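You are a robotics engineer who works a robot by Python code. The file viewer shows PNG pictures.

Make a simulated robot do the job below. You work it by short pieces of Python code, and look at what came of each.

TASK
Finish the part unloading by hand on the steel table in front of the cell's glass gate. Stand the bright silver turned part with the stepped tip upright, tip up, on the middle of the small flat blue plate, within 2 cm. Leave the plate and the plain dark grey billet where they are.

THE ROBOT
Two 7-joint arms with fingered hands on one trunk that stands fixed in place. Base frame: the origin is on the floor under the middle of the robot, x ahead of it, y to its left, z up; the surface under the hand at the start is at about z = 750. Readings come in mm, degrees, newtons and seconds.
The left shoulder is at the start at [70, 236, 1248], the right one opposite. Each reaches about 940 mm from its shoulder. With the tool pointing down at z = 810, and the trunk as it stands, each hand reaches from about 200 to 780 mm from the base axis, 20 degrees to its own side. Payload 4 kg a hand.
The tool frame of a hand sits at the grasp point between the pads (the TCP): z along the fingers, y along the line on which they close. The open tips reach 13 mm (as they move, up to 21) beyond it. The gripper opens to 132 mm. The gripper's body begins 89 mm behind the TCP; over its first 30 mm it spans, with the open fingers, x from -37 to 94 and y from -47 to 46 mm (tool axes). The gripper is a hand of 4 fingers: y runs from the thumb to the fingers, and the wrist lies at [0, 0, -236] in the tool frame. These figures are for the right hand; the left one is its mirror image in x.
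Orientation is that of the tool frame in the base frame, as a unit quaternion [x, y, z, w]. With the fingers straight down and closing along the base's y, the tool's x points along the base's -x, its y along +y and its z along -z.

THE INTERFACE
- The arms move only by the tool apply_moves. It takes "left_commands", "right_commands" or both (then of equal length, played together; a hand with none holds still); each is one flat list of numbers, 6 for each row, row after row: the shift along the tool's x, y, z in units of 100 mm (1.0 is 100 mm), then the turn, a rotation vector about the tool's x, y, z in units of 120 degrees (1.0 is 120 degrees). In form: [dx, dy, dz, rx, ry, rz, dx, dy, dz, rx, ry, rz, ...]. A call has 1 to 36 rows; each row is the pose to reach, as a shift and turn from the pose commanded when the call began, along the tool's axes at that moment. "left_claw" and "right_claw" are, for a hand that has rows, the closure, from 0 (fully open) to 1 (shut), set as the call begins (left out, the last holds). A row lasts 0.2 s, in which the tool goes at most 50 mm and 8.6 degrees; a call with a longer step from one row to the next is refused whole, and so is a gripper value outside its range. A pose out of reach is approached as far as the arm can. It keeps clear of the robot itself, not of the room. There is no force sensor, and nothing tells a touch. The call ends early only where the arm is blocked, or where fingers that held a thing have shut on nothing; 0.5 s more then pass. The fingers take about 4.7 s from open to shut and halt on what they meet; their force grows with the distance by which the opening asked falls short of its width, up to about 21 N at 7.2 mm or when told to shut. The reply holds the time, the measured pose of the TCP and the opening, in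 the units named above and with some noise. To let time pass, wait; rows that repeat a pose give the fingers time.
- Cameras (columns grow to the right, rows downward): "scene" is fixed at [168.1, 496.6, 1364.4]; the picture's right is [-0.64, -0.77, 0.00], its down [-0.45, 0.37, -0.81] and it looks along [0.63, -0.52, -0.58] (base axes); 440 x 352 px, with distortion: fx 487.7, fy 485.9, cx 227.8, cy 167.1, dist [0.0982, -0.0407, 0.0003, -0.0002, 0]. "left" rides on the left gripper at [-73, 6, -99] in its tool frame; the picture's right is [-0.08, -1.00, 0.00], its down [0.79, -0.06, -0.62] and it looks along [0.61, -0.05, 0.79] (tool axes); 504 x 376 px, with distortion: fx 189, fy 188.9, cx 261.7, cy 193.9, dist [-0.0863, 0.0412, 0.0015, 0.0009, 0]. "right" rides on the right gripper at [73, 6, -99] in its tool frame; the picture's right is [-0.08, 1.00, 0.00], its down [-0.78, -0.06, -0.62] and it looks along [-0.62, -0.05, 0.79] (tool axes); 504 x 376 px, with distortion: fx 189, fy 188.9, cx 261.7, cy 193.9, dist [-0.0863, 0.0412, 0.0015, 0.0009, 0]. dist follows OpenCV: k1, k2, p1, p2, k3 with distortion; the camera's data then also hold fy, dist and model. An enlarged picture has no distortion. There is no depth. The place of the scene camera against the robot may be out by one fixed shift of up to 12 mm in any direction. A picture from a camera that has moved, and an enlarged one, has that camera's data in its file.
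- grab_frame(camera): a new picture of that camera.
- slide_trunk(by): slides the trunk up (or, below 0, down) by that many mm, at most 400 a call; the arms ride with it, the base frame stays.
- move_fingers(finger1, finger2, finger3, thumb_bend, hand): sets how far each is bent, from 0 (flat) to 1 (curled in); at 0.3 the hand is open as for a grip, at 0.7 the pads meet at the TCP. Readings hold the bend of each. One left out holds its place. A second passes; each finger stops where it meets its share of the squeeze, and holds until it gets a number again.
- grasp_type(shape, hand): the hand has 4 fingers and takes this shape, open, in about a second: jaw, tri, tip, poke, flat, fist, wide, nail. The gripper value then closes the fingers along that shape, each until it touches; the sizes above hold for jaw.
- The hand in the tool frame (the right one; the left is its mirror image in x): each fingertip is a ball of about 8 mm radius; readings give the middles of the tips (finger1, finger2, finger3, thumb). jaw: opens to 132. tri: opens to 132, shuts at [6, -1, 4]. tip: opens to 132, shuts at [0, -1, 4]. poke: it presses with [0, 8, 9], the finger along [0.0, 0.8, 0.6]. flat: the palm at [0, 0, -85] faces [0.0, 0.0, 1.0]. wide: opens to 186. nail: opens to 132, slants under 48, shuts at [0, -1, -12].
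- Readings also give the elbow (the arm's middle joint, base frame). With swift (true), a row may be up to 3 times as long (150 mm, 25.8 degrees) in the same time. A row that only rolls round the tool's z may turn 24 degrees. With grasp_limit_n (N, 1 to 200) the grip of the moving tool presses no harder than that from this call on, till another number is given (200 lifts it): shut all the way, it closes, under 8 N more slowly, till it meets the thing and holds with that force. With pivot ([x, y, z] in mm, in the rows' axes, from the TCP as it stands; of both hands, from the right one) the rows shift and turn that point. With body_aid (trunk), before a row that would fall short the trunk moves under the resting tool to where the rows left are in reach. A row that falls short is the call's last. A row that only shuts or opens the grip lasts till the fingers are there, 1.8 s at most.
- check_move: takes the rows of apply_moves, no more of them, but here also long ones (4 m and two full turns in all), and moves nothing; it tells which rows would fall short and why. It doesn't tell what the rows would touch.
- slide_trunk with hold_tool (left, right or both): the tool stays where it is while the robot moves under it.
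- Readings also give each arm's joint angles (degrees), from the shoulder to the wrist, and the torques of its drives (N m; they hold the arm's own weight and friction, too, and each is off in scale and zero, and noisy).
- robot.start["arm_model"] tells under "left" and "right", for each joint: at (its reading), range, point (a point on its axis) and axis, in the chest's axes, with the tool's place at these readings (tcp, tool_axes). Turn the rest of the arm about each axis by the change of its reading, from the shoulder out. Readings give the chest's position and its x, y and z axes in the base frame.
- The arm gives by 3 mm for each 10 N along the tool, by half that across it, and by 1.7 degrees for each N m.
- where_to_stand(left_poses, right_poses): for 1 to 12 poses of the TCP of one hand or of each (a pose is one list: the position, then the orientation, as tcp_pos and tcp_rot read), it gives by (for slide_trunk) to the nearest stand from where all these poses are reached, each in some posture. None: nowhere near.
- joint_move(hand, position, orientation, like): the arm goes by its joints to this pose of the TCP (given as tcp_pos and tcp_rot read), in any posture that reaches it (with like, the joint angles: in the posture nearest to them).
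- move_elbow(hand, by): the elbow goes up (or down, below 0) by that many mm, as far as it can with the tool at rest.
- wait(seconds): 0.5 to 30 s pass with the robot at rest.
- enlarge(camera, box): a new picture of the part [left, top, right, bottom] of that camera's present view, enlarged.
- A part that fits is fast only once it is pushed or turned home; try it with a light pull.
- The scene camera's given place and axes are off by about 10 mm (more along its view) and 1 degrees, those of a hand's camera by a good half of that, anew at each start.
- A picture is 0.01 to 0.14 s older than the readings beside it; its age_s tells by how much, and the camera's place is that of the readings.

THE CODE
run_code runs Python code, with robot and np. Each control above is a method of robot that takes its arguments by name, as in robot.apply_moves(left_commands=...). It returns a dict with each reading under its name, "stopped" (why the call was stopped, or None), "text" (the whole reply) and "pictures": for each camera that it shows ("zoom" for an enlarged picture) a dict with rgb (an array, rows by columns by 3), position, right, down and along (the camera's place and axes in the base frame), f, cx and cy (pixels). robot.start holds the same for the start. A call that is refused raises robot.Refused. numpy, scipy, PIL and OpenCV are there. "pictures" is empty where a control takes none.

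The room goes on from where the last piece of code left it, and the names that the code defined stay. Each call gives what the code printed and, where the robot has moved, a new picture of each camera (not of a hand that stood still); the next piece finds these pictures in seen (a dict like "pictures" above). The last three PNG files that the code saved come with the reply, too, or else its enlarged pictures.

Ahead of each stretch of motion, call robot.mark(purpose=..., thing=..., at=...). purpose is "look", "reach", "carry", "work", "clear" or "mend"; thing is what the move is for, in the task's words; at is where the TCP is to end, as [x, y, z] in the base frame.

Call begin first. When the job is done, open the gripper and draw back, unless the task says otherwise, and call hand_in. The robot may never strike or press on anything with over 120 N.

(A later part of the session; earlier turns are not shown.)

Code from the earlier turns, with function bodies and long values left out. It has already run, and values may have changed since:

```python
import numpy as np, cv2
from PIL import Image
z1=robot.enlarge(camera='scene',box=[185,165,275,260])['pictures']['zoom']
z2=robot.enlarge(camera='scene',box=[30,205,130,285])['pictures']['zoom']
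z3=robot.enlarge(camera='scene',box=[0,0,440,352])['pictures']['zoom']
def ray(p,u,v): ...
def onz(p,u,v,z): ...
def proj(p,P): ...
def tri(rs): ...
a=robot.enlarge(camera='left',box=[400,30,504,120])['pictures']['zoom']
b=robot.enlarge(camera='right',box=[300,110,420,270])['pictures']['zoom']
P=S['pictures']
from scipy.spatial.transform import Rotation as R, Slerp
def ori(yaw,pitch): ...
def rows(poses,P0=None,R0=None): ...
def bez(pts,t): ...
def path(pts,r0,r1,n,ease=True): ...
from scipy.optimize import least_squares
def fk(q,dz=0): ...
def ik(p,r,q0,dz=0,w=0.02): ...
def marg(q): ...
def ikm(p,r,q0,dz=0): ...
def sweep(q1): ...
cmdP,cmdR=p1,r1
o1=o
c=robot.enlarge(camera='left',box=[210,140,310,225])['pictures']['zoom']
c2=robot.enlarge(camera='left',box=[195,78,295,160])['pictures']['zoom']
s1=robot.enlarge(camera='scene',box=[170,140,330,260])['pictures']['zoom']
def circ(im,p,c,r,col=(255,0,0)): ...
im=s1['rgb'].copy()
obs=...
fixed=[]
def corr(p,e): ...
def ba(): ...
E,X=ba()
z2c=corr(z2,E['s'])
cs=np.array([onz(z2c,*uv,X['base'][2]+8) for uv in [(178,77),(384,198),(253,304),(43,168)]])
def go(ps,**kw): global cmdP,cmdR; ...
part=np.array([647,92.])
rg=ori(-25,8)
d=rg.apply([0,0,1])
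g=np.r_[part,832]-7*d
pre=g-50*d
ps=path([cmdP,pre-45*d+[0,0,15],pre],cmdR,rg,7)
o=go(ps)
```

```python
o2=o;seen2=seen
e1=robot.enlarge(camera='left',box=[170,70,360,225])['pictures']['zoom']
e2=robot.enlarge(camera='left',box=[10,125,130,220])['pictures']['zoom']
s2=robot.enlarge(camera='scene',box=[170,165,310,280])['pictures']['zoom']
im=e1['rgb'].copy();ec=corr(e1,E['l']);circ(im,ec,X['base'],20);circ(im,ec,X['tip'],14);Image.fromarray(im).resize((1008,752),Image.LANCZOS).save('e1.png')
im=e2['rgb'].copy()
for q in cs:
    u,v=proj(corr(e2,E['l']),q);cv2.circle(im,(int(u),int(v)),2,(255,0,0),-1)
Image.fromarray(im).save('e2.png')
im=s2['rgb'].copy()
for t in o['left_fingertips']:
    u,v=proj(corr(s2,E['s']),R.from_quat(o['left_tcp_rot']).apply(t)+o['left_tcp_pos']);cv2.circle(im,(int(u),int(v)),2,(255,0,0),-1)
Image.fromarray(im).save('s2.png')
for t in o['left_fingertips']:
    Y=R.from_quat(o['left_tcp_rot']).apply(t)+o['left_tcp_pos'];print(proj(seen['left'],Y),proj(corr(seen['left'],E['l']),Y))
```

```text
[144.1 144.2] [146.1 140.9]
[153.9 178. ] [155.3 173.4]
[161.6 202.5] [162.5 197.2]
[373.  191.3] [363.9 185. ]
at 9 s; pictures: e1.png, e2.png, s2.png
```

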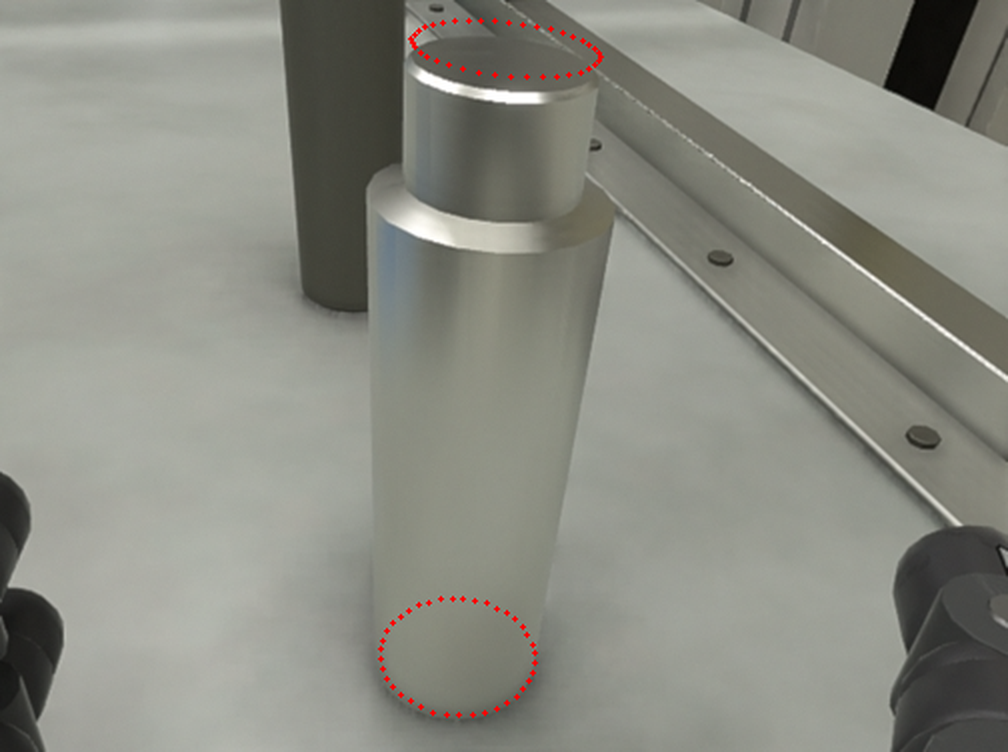

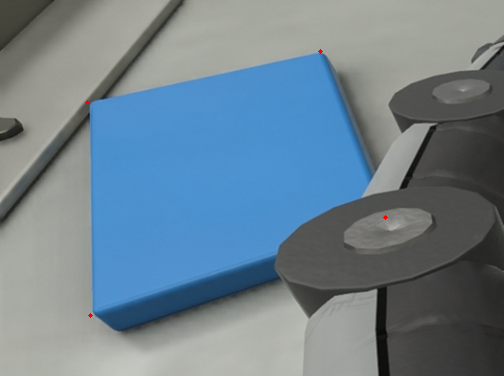

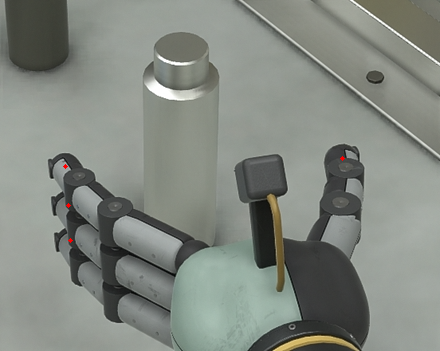

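```python
obs+=[('l',e1,'tip',(251,32.5)),('l',e1,'base',(229,327)),('l',e1,'b2',(461.5,217.5)),('l',e1,'b3',(360,128.3)),
('s',z2,'p1',(178,77)),('l',e2,'p1',(324,53)),('s',z2,'p3',(253,304)),('l',e2,'p3',(94,312)),('s',z2,'p4',(43,168)),('l',e2,'p4',(90,101))]
for t,uv in zip([o2['left_fingertips'][0],o2['left_fingertips'][3]],[(66,167),(339,160)]):
    fixed.append(('s',s2,R.from_quat(o2['left_tcp_rot']).apply(t)+o2['left_tcp_pos'],uv))
E,X=ba();print(E,X)
Rm=R.from_quat(o2['left_tcp_rot'])
print('axis in tool',Rm.inv().apply(np.r_[X['base'][:2],832]-o2['left_tcp_pos']))
```

```text
cost 11.324814390250856 1.697272476540307
{'s': array([  1.1,   4.3, -17. ,   0.4,   0.3,  -0.4]), 'l': array([ 3.1,  3.1, -8.8, -0.1,  0.1,  0.2]), 'r': array([-0.5, -2.6,  5.8,  0.3,  0. , -0.6])} {'b1': array([536.4, -95.9, 754.9]), 'b2': array([ 679.8, -107.2,  754.7]), 'b3': array([ 822.9, -118.5,  754.8]), 'b4': array([ 965.5, -130.5,  754.8]), 'b5': array([1108.1, -142.6,  754.8]), 'base': array([648.1,  90.4, 750.6]), 'bb': array([848.1,  50.5, 751. ]), 'bt': array([847.8,  50.2, 908.4]), 'l2': array([694.9, 389.4, 755.2]), 'p1': array([864.6, 285.5, 760.1]), 'p3': array([727.1, 320. , 761.1]), 'p4': array([846.7, 351.9, 761.2]), 'tip': array([648.5,  90.3, 889.4])}
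axis in tool [-0.5  0.7 57.8]
at 9 s; pictures: none, as the robot has not moved
```

```python
part=np.array([648.2,90.4]);g=np.r_[part,831]-7*d+rg.apply([0,1.5,0])
robot.mark(purpose='reach',thing='bright silver turned part',at=g.tolist())
o=go(path([cmdP,g],cmdR,rg,3))
o=go([(g,rg)]*2,left_claw=1.0)
```

```text
stopped None cmd [642.6  94.7 832. ] rot err [ 0.3  0.1 -0. ]
clock 9.7
left_tcp_pos [643.2, 93.7, 831.8]
left_tcp_rot [0.165, 0.737, -0.144, 0.639]
left_opening 131.7
left_shape jaw
left_bend [0.3, 0.3, 0.3, 0.3]
left_fingertips [[-23.2, 74.0, 5.0], [0.6, 74.1, 4.4], [22.6, 74.5, 4.8], [-0.1, -76.5, 4.8]]
left_joint angles [27.9, 39.6, -75.2, 92.6, 32.9, -10.7, 136.1]
left_joint torques [12.91, 4.2, 6.61, 6.12, 2.04, 0.69, -0.24]
left_elbow [210.8, 434.0, 999.6]
chest position [5.0, -0.5, 1249.5]
stopped None cmd [642.6  94.7 832. ] rot err [0.1 0.2 0. ]
clock 14.4
left_tcp_pos [642.7, 94.4, 830.8]
left_tcp_rot [0.164, 0.738, -0.142, 0.639]
left_opening 35.8
left_shape jaw
left_bend [0.6, 0.6, 0.61, 0.58]
left_fingertips [[-22.4, 23.4, 4.4], [0.3, 23.5, 4.8], [23.3, 23.6, 5.0], [0.0, -29.6, 2.4]]
left_joint angles [27.9, 39.7, -75.2, 92.7, 32.9, -10.8, 136.0]
left_joint torques [11.81, 2.59, 6.15, 6.55, 1.49, 1.07, -0.12]
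left_elbow [210.8, 434.0, 999.6]
chest position [5.1, -0.1, 1249.4]
at 14 s; pictures: scene, left
```

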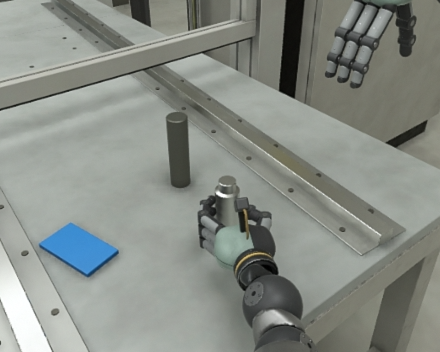

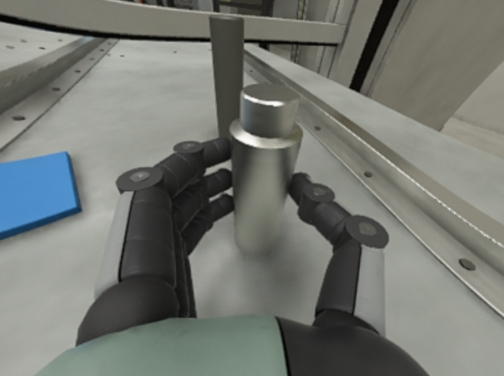

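```python
o3=o;seen3=seen
f1=robot.enlarge(camera='left',box=[140,75,390,270])['pictures']['zoom']
s3=robot.enlarge(camera='scene',box=[185,165,275,260])['pictures']['zoom']
f2=robot.enlarge(camera='left',box=[0,140,130,245])['pictures']['zoom']
im=f1['rgb'].copy();ec=corr(f1,E['l']);circ(im,ec,X['base'],21);circ(im,ec,X['tip'],14.5);circ(im,ec,np.r_[part,831],21,(0,255,0))
im2=s3['rgb'].copy()
for t in o['left_fingertips']:
    Y=R.from_quat(o['left_tcp_rot']).apply(t)+o['left_tcp_pos']
    u,v=proj(ec,Y);cv2.circle(im,(int(u),int(v)),2,(255,255,0),-1)
    u,v=proj(corr(s3,E['s']),Y);cv2.circle(im2,(int(u),int(v)),2,(255,255,0),-1)
Image.fromarray(im).resize((1008,752),Image.LANCZOS).save('f1.png');Image.fromarray(im2).save('s3.png');Image.fromarray(f2['rgb']).save('f2.png')
```

```text
at 14 s; pictures: f1.png, s3.png, f2.png
```

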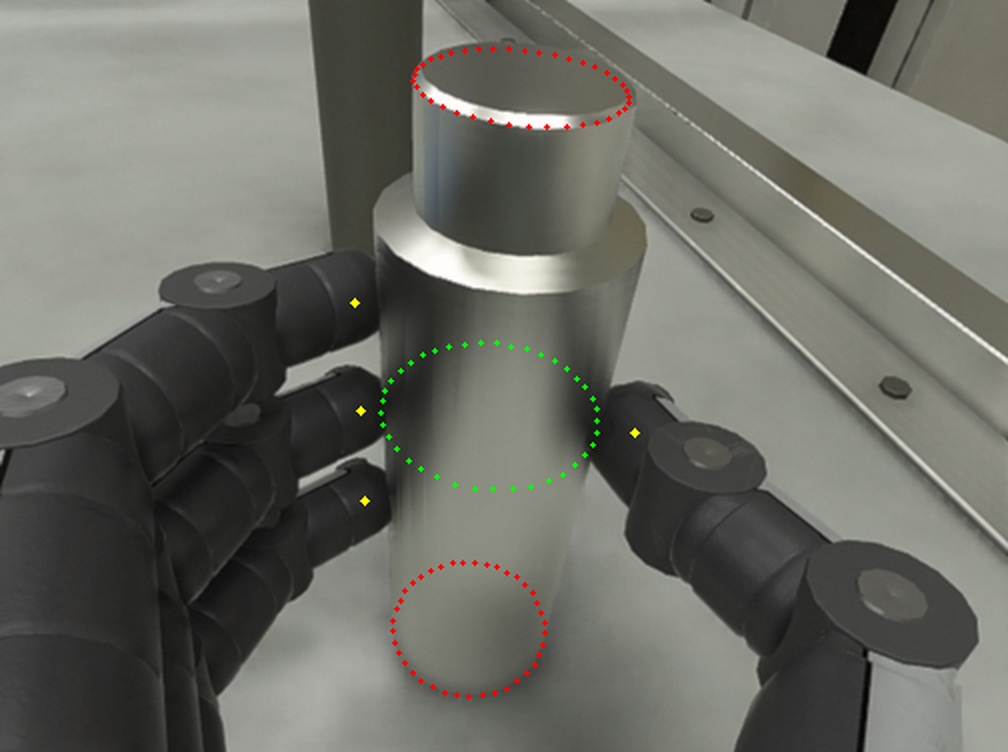

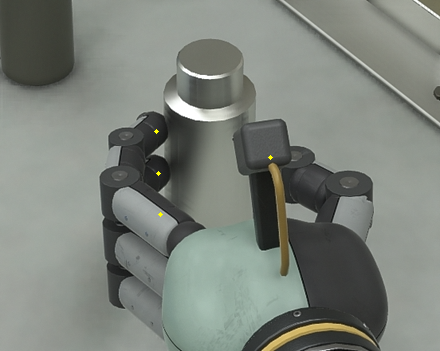

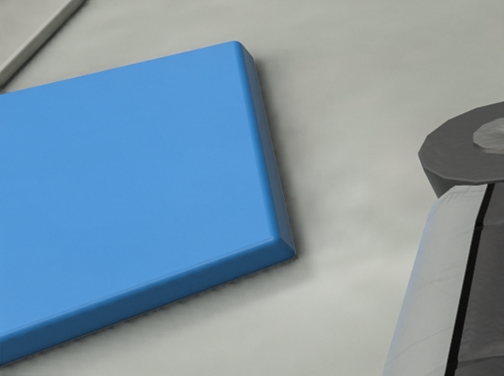

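```python
obs+=[('l',f2,'p1',(238,41)),('l',f2,'p2',(281,238)),('s',z2,'p2',(384,198))]
E,X=ba();pc=np.mean([X[k] for k in('p1','p2','p3','p4')],0);print(pc,[X[k] for k in('p1','p2','p3','p4','base')])
rp=ori(-5,8)
off=rg.inv().apply(np.r_[part,750.6]-g)
pl=pc-rp.apply(off);print(off,pl)
robot.mark(purpose='carry',thing='bright silver turned part',at=pl.tolist())
o=go(path([cmdP,cmdP+[0,0,25]],cmdR,rg,4))
f3=robot.enlarge(camera='left',box=[140,75,390,270])['pictures']['zoom']
s4=robot.enlarge(camera='scene',box=[185,155,275,250])['pictures']['zoom']
```

```text
cost 11.634240211038211 1.7251452200739057
[796.3 302.9 760.7] [array([864.6, 285.6, 760.5]), array([746.5, 253.7, 760.1]), array([727.1, 320.1, 761.1]), array([846.9, 352. , 761.2]), array([648.2,  90.4, 750.6])]
[79.6 -1.5 18.2] [789.5 305.  842.1]
stopped None cmd [642.6  94.7 857. ] rot err [ 0.2  0.4 -0. ]
clock 16.2
left_tcp_pos [642.1, 95.0, 857.7]
left_tcp_rot [0.165, 0.739, -0.143, 0.638]
left_opening 36.0
left_shape jaw
left_bend [0.6, 0.6, 0.61, 0.58]
left_fingertips [[-22.4, 23.4, 4.4], [0.3, 23.5, 4.8], [23.3, 23.6, 5.0], [0.0, -29.6, 2.4]]
left_joint angles [28.5, 41.9, -73.9, 98.0, 31.2, -14.3, 135.4]
left_joint torques [19.77, 2.72, 13.5, 10.5, 5.32, 3.19, -0.21]
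left_elbow [211.4, 443.9, 1012.3]
chest position [6.7, 0.3, 1248.6]
at 16 s; pictures: scene, left, 031_zoom.png, 032_zoom.png
```

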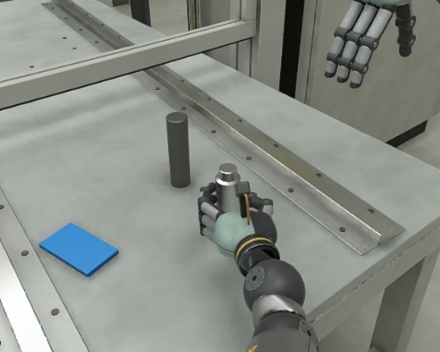

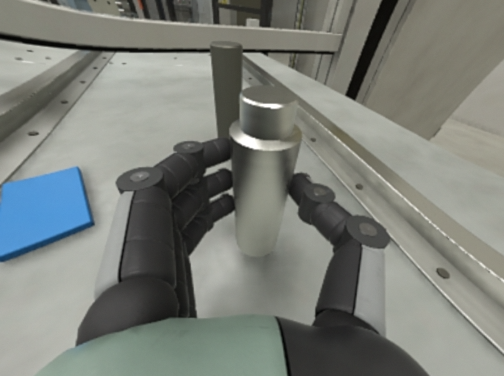

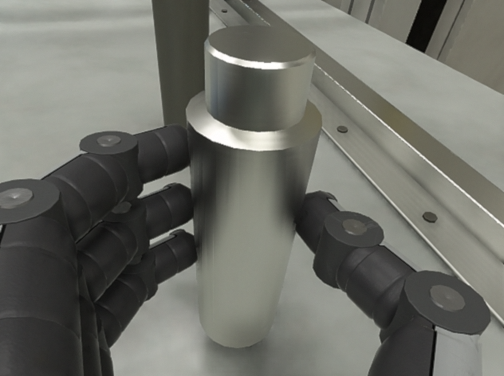

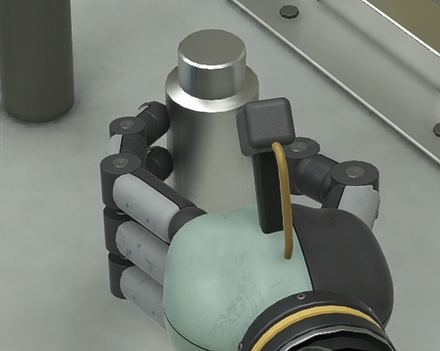

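```python
def path2(pts,r0,r1,n):
    sl=Slerp([0,1],R.concatenate([r0,r1]))
    ss=[min(1.0,3*(i/n)**2-2*(i/n)**3) for i in range(1,n+1)]
    return [(bez(pts,s),sl(s)) for s in ss]
hov=pl+[0,0,15];dv=(hov-cmdP)
ps=path2([cmdP,cmdP+dv*.25+[0,0,30],hov-dv*.2+[0,0,30],hov],cmdR,rp,14)
t=robot.check_move(left_commands=rows(ps+[(pl,rp)]))['text'];print(t)
assert t.startswith('every row')
o=go(ps)
h1=robot.enlarge(camera='left',box=[140,75,390,270])['pictures']['zoom']
h2=robot.enlarge(camera='left',box=[150,160,370,325])['pictures']['zoom']
s5=robot.enlarge(camera='scene',box=[0,140,180,285])['pictures']['zoom']
```

```text
every row is in reach
left fingertips at the last pose, as now bent (base frame): [[800.0, 328.0, 864.0], [797.0, 328.0, 841.0], [793.0, 328.0, 819.0], [790.0, 276.0, 842.0]]
stopped None cmd [789.5 305.  857.1] rot err [0.2 0.  0.1]
clock 19.9
left_tcp_pos [788.4, 305.2, 855.6]
left_tcp_rot [0.035, 0.754, -0.029, 0.655]
left_opening 36.0
left_shape jaw
left_bend [0.61, 0.61, 0.61, 0.58]
left_fingertips [[-22.4, 23.4, 4.4], [0.3, 23.5, 4.8], [23.3, 23.6, 5.0], [-0.5, -30.3, 3.4]]
left_joint angles [35.4, 40.8, -64.0, 71.5, 25.8, -11.0, 149.7]
left_joint torques [26.37, 7.62, 14.27, 7.66, 6.37, 2.45, -0.11]
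left_elbow [243.3, 438.1, 1026.9]
chest position [7.5, 1.9, 1248.9]
at 20 s; pictures: scene, left, 036_zoom.png, 037_zoom.png, 038_zoom.png
```

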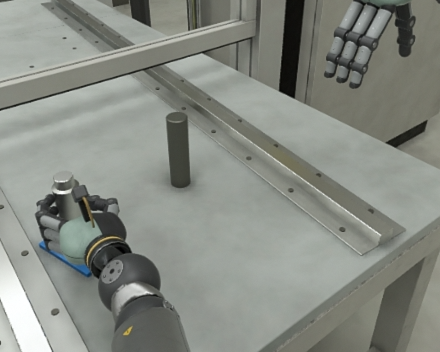

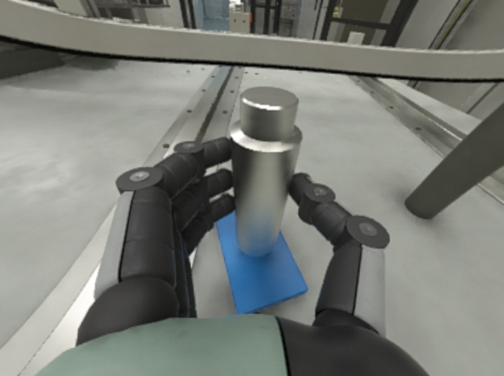

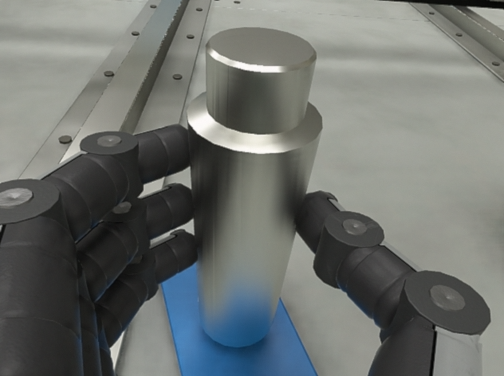

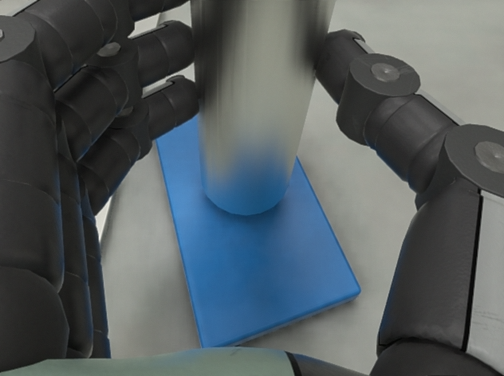

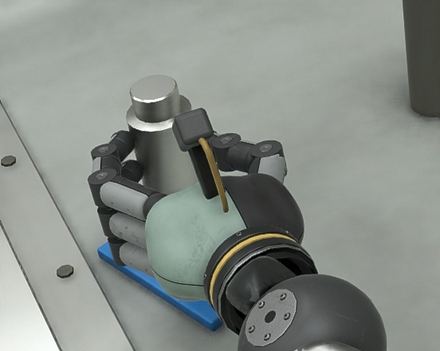

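```python
hc=corr(h2,E['l']);im=h2['rgb'].copy()
for k in('p1','p2','p3','p4'):
    u,v=proj(hc,X[k]);cv2.circle(im,(int(u),int(v)),2,(255,255,0),-1)
foot=R.from_quat(o['left_tcp_rot']).apply(off)+o['left_tcp_pos'];print('foot',foot,'plate',pc,onz(hc,359,290,760.5),X['p2'])
circ(im,hc,foot,21);Image.fromarray(im).resize((1008,752),Image.LANCZOS).save('h.png')
print('tip',tri([ray(corr(h1,E['l']),262,47),ray(corr(s5,E['s']),153.5,87)]))
print('tip at grasp',tri([ray(corr(f1,E['l']),262,42.5),ray(corr(s3,E['s']),210,59)]))
```

```text
foot [795.1 303.3 774.2] plate [796.3 302.9 760.7] [745.6 255.6 760.5] [746.5 253.7 760.1]
tip (array([800.1, 301.1, 910.8]), [np.float64(0.22346624724977895), np.float64(0.22346624724997546)])
tip at grasp (array([649.4,  89.5, 888.7]), [np.float64(0.1421394513902671), np.float64(0.14213945139032116)])
at 20 s; pictures: h.png
```

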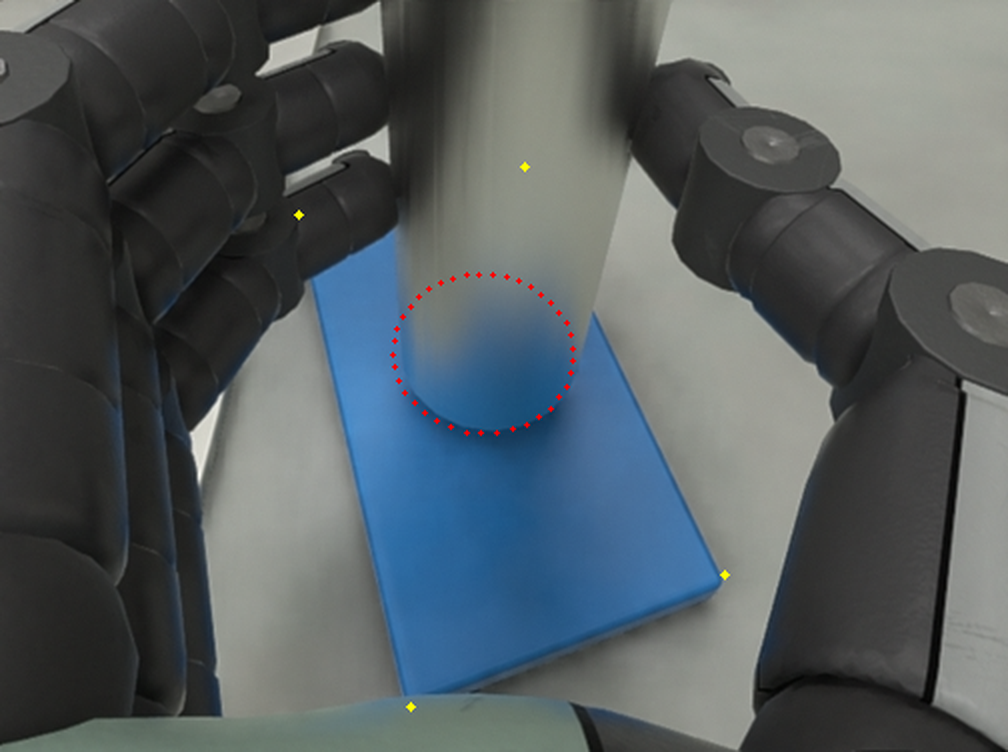

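```python
tg=pl+[-0.5,1.0,-0.6]
robot.mark(purpose='carry',thing='bright silver turned part',at=tg.tolist())
o=go(path2([cmdP,tg],cmdR,rp,5))
k1=robot.enlarge(camera='left',box=[140,75,390,270])['pictures']['zoom']
s6=robot.enlarge(camera='scene',box=[0,140,180,285])['pictures']['zoom']
```

```text
stopped None cmd [789.  306.  841.5] rot err [0.  0.1 0.1]
clock 21.1
left_tcp_pos [789.7, 306.6, 843.1]
left_tcp_rot [0.034, 0.755, -0.028, 0.655]
left_opening 36.0
left_shape jaw
left_bend [0.61, 0.61, 0.61, 0.58]
left_fingertips [[-22.4, 23.4, 4.4], [0.3, 23.5, 4.8], [23.3, 23.6, 5.0], [-0.5, -30.3, 3.4]]
left_joint angles [35.7, 39.7, -65.7, 68.7, 27.2, -9.5, 150.7]
left_joint torques [25.12, 7.57, 13.24, 7.02, 6.11, 2.1, -0.07]
left_elbow [247.3, 435.9, 1024.2]
chest position [7.5, 1.8, 1248.4]
at 21 s; pictures: scene, left, 041_zoom.png, 042_zoom.png
```

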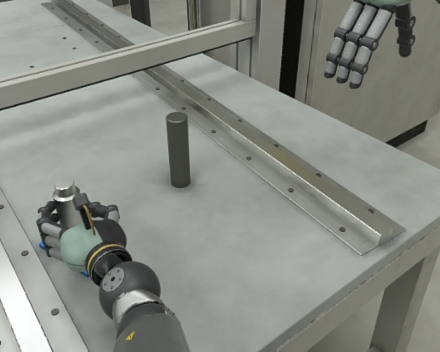

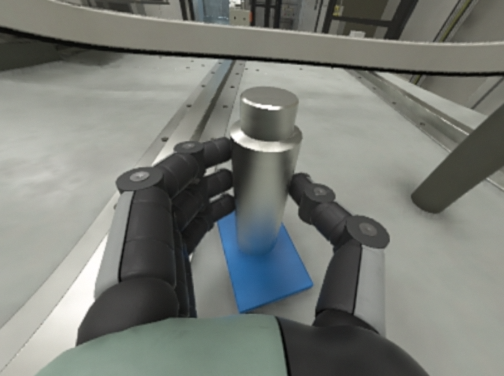

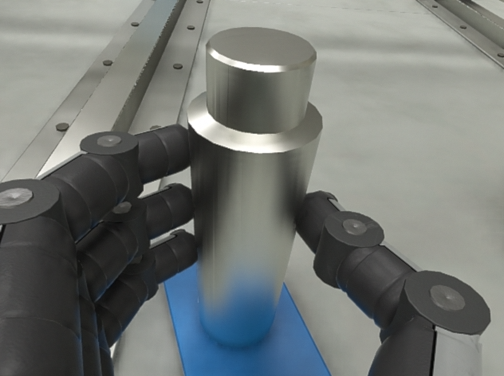

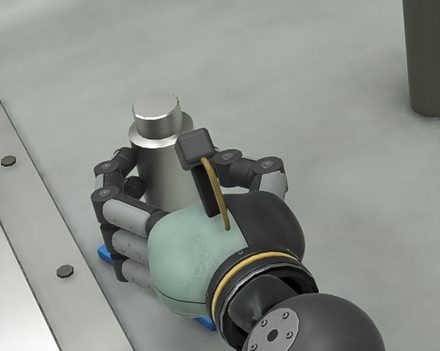

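```python
tg=cmdP+[0,0,-2.5]
robot.mark(purpose='carry',thing='bright silver turned part',at=tg.tolist())
o=go(path2([cmdP,tg],cmdR,rp,2))
k2=robot.enlarge(camera='left',box=[140,75,390,270])['pictures']['zoom']
s7=robot.enlarge(camera='scene',box=[0,140,180,285])['pictures']['zoom']
```

```text
stopped None cmd [789. 306. 839.] rot err [-0.1 -0.1  0.2]
clock 21.7
left_tcp_pos [789.9, 305.8, 841.8]
left_tcp_rot [0.034, 0.753, -0.027, 0.656]
left_opening 36.0
left_shape jaw
left_bend [0.61, 0.61, 0.61, 0.58]
left_fingertips [[-22.4, 23.4, 4.4], [0.3, 23.5, 4.8], [23.3, 23.6, 5.0], [-0.5, -30.3, 3.4]]
left_joint angles [35.7, 39.2, -65.7, 68.0, 27.4, -9.2, 150.5]
left_joint torques [21.46, 5.48, 10.02, 6.43, 4.22, 1.75, -0.09]
left_elbow [246.6, 432.6, 1021.0]
chest position [5.3, 2.6, 1248.2]
at 22 s; pictures: scene, 045_zoom.png, 046_zoom.png
```

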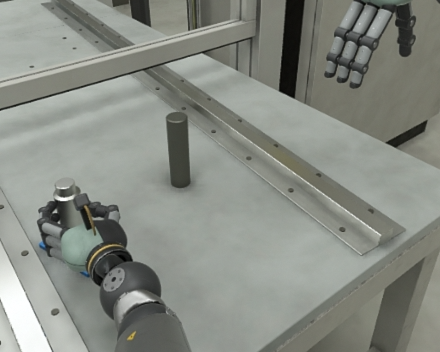

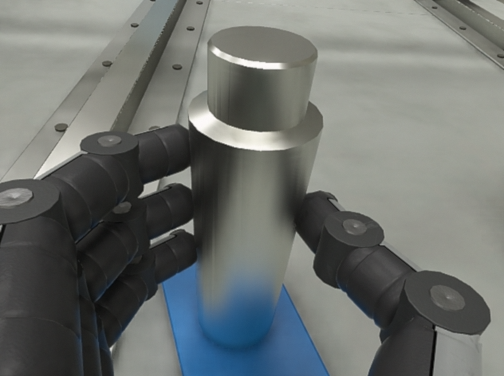

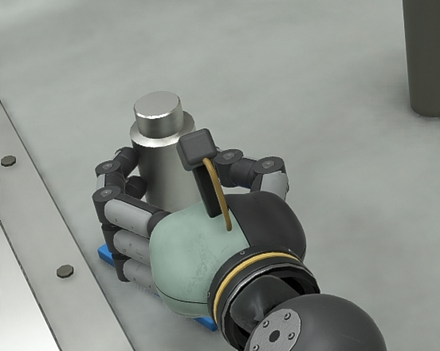

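```python
dp=rp.apply([0,0,1]);away=cmdP-170*dp+[0,0,70]
robot.mark(purpose='clear',thing='bright silver turned part',at=away.tolist())
o=go([(cmdP,rp)],left_claw=0.0)
```

```text
stopped None cmd [789. 306. 839.] rot err [ 0.1 -0.2  0.1]
clock 24.8
left_tcp_pos [788.5, 305.3, 838.9]
left_tcp_rot [0.034, 0.753, -0.029, 0.657]
left_opening 131.4
left_shape jaw
left_bend [0.3, 0.29, 0.3, 0.3]
left_fingertips [[-22.1, 74.1, 6.2], [0.7, 74.1, 5.4], [23.0, 74.6, 5.6], [-0.1, -75.6, 3.7]]
left_joint angles [35.6, 38.6, -65.5, 67.0, 27.4, -8.5, 150.6]
left_joint torques [16.06, 6.43, 7.07, 4.53, 2.46, 0.63, -0.27]
left_elbow [248.3, 429.0, 1021.0]
chest position [6.2, 1.3, 1248.5]
at 25 s; pictures: scene, left
```

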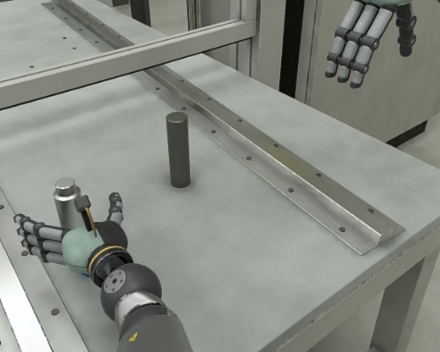

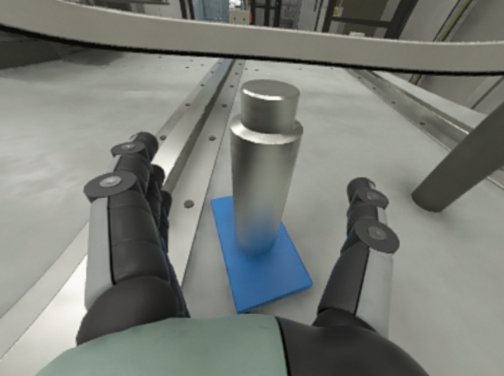

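```python
away=cmdP-200*dp
robot.mark(purpose='clear',thing='bright silver turned part',at=away.tolist())
ps=path2([cmdP,away],cmdR,rp,8)
t=robot.check_move(left_commands=rows(ps))['text'];assert t.startswith('every row'),t
o=go(ps)
m1=robot.enlarge(camera='scene',box=[10,165,150,285])['pictures']['zoom']
m2=robot.enlarge(camera='left',box=[185,50,325,175])['pictures']['zoom']
for n,z,k in(('m1',m1,'s'),('m2',m2,'l')):
    zc=corr(z,E[k]);im=z['rgb'].copy()
    for kk in('p1','p2','p3','p4'):
        u,v=proj(zc,X[kk]);cv2.circle(im,(int(u),int(v)),2,(255,255,0),-1)
    circ(im,zc,pc,21);circ(im,zc,pc+[0,0,138.5],14.5);Image.fromarray(im).save(n+'.png')
```

```text
stopped None cmd [591.7 323.2 866.8] rot err [ 0.  0. -0.]
clock 27.0
left_tcp_pos [590.6, 325.0, 866.1]
left_tcp_rot [0.033, 0.754, -0.029, 0.655]
left_opening 131.4
left_shape jaw
left_bend [0.3, 0.29, 0.3, 0.3]
left_fingertips [[-22.1, 74.1, 6.2], [0.7, 74.1, 5.4], [23.0, 74.6, 5.6], [-0.1, -75.6, 3.7]]
left_joint angles [14.4, 62.7, -68.0, 106.5, 48.2, -16.9, 141.6]
left_joint torques [7.58, 11.57, 6.35, 4.68, 2.08, 0.75, -0.22]
left_elbow [129.9, 529.5, 1069.4]
chest position [3.6, 0.2, 1247.2]
at 27 s; pictures: scene, left, m1.png, m2.png
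```

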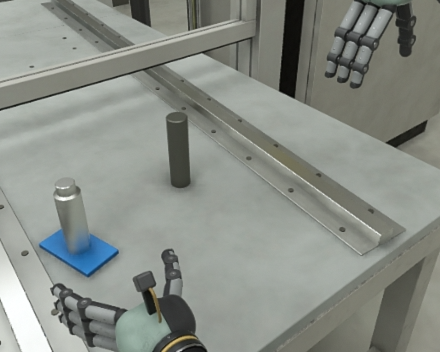

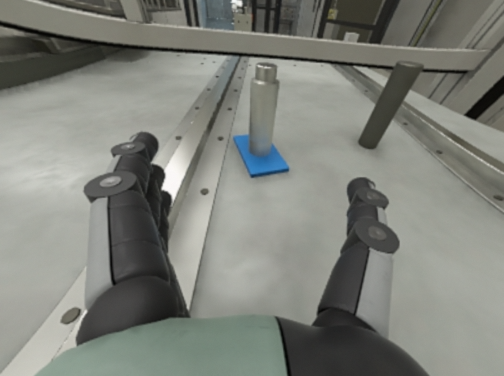

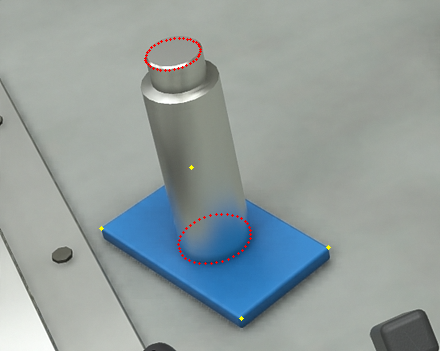

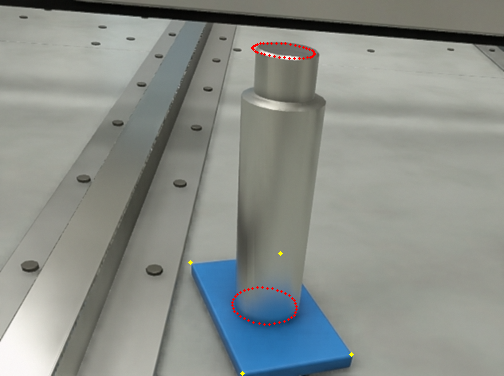

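Request:
hand_in()

```text
Handed in.
```

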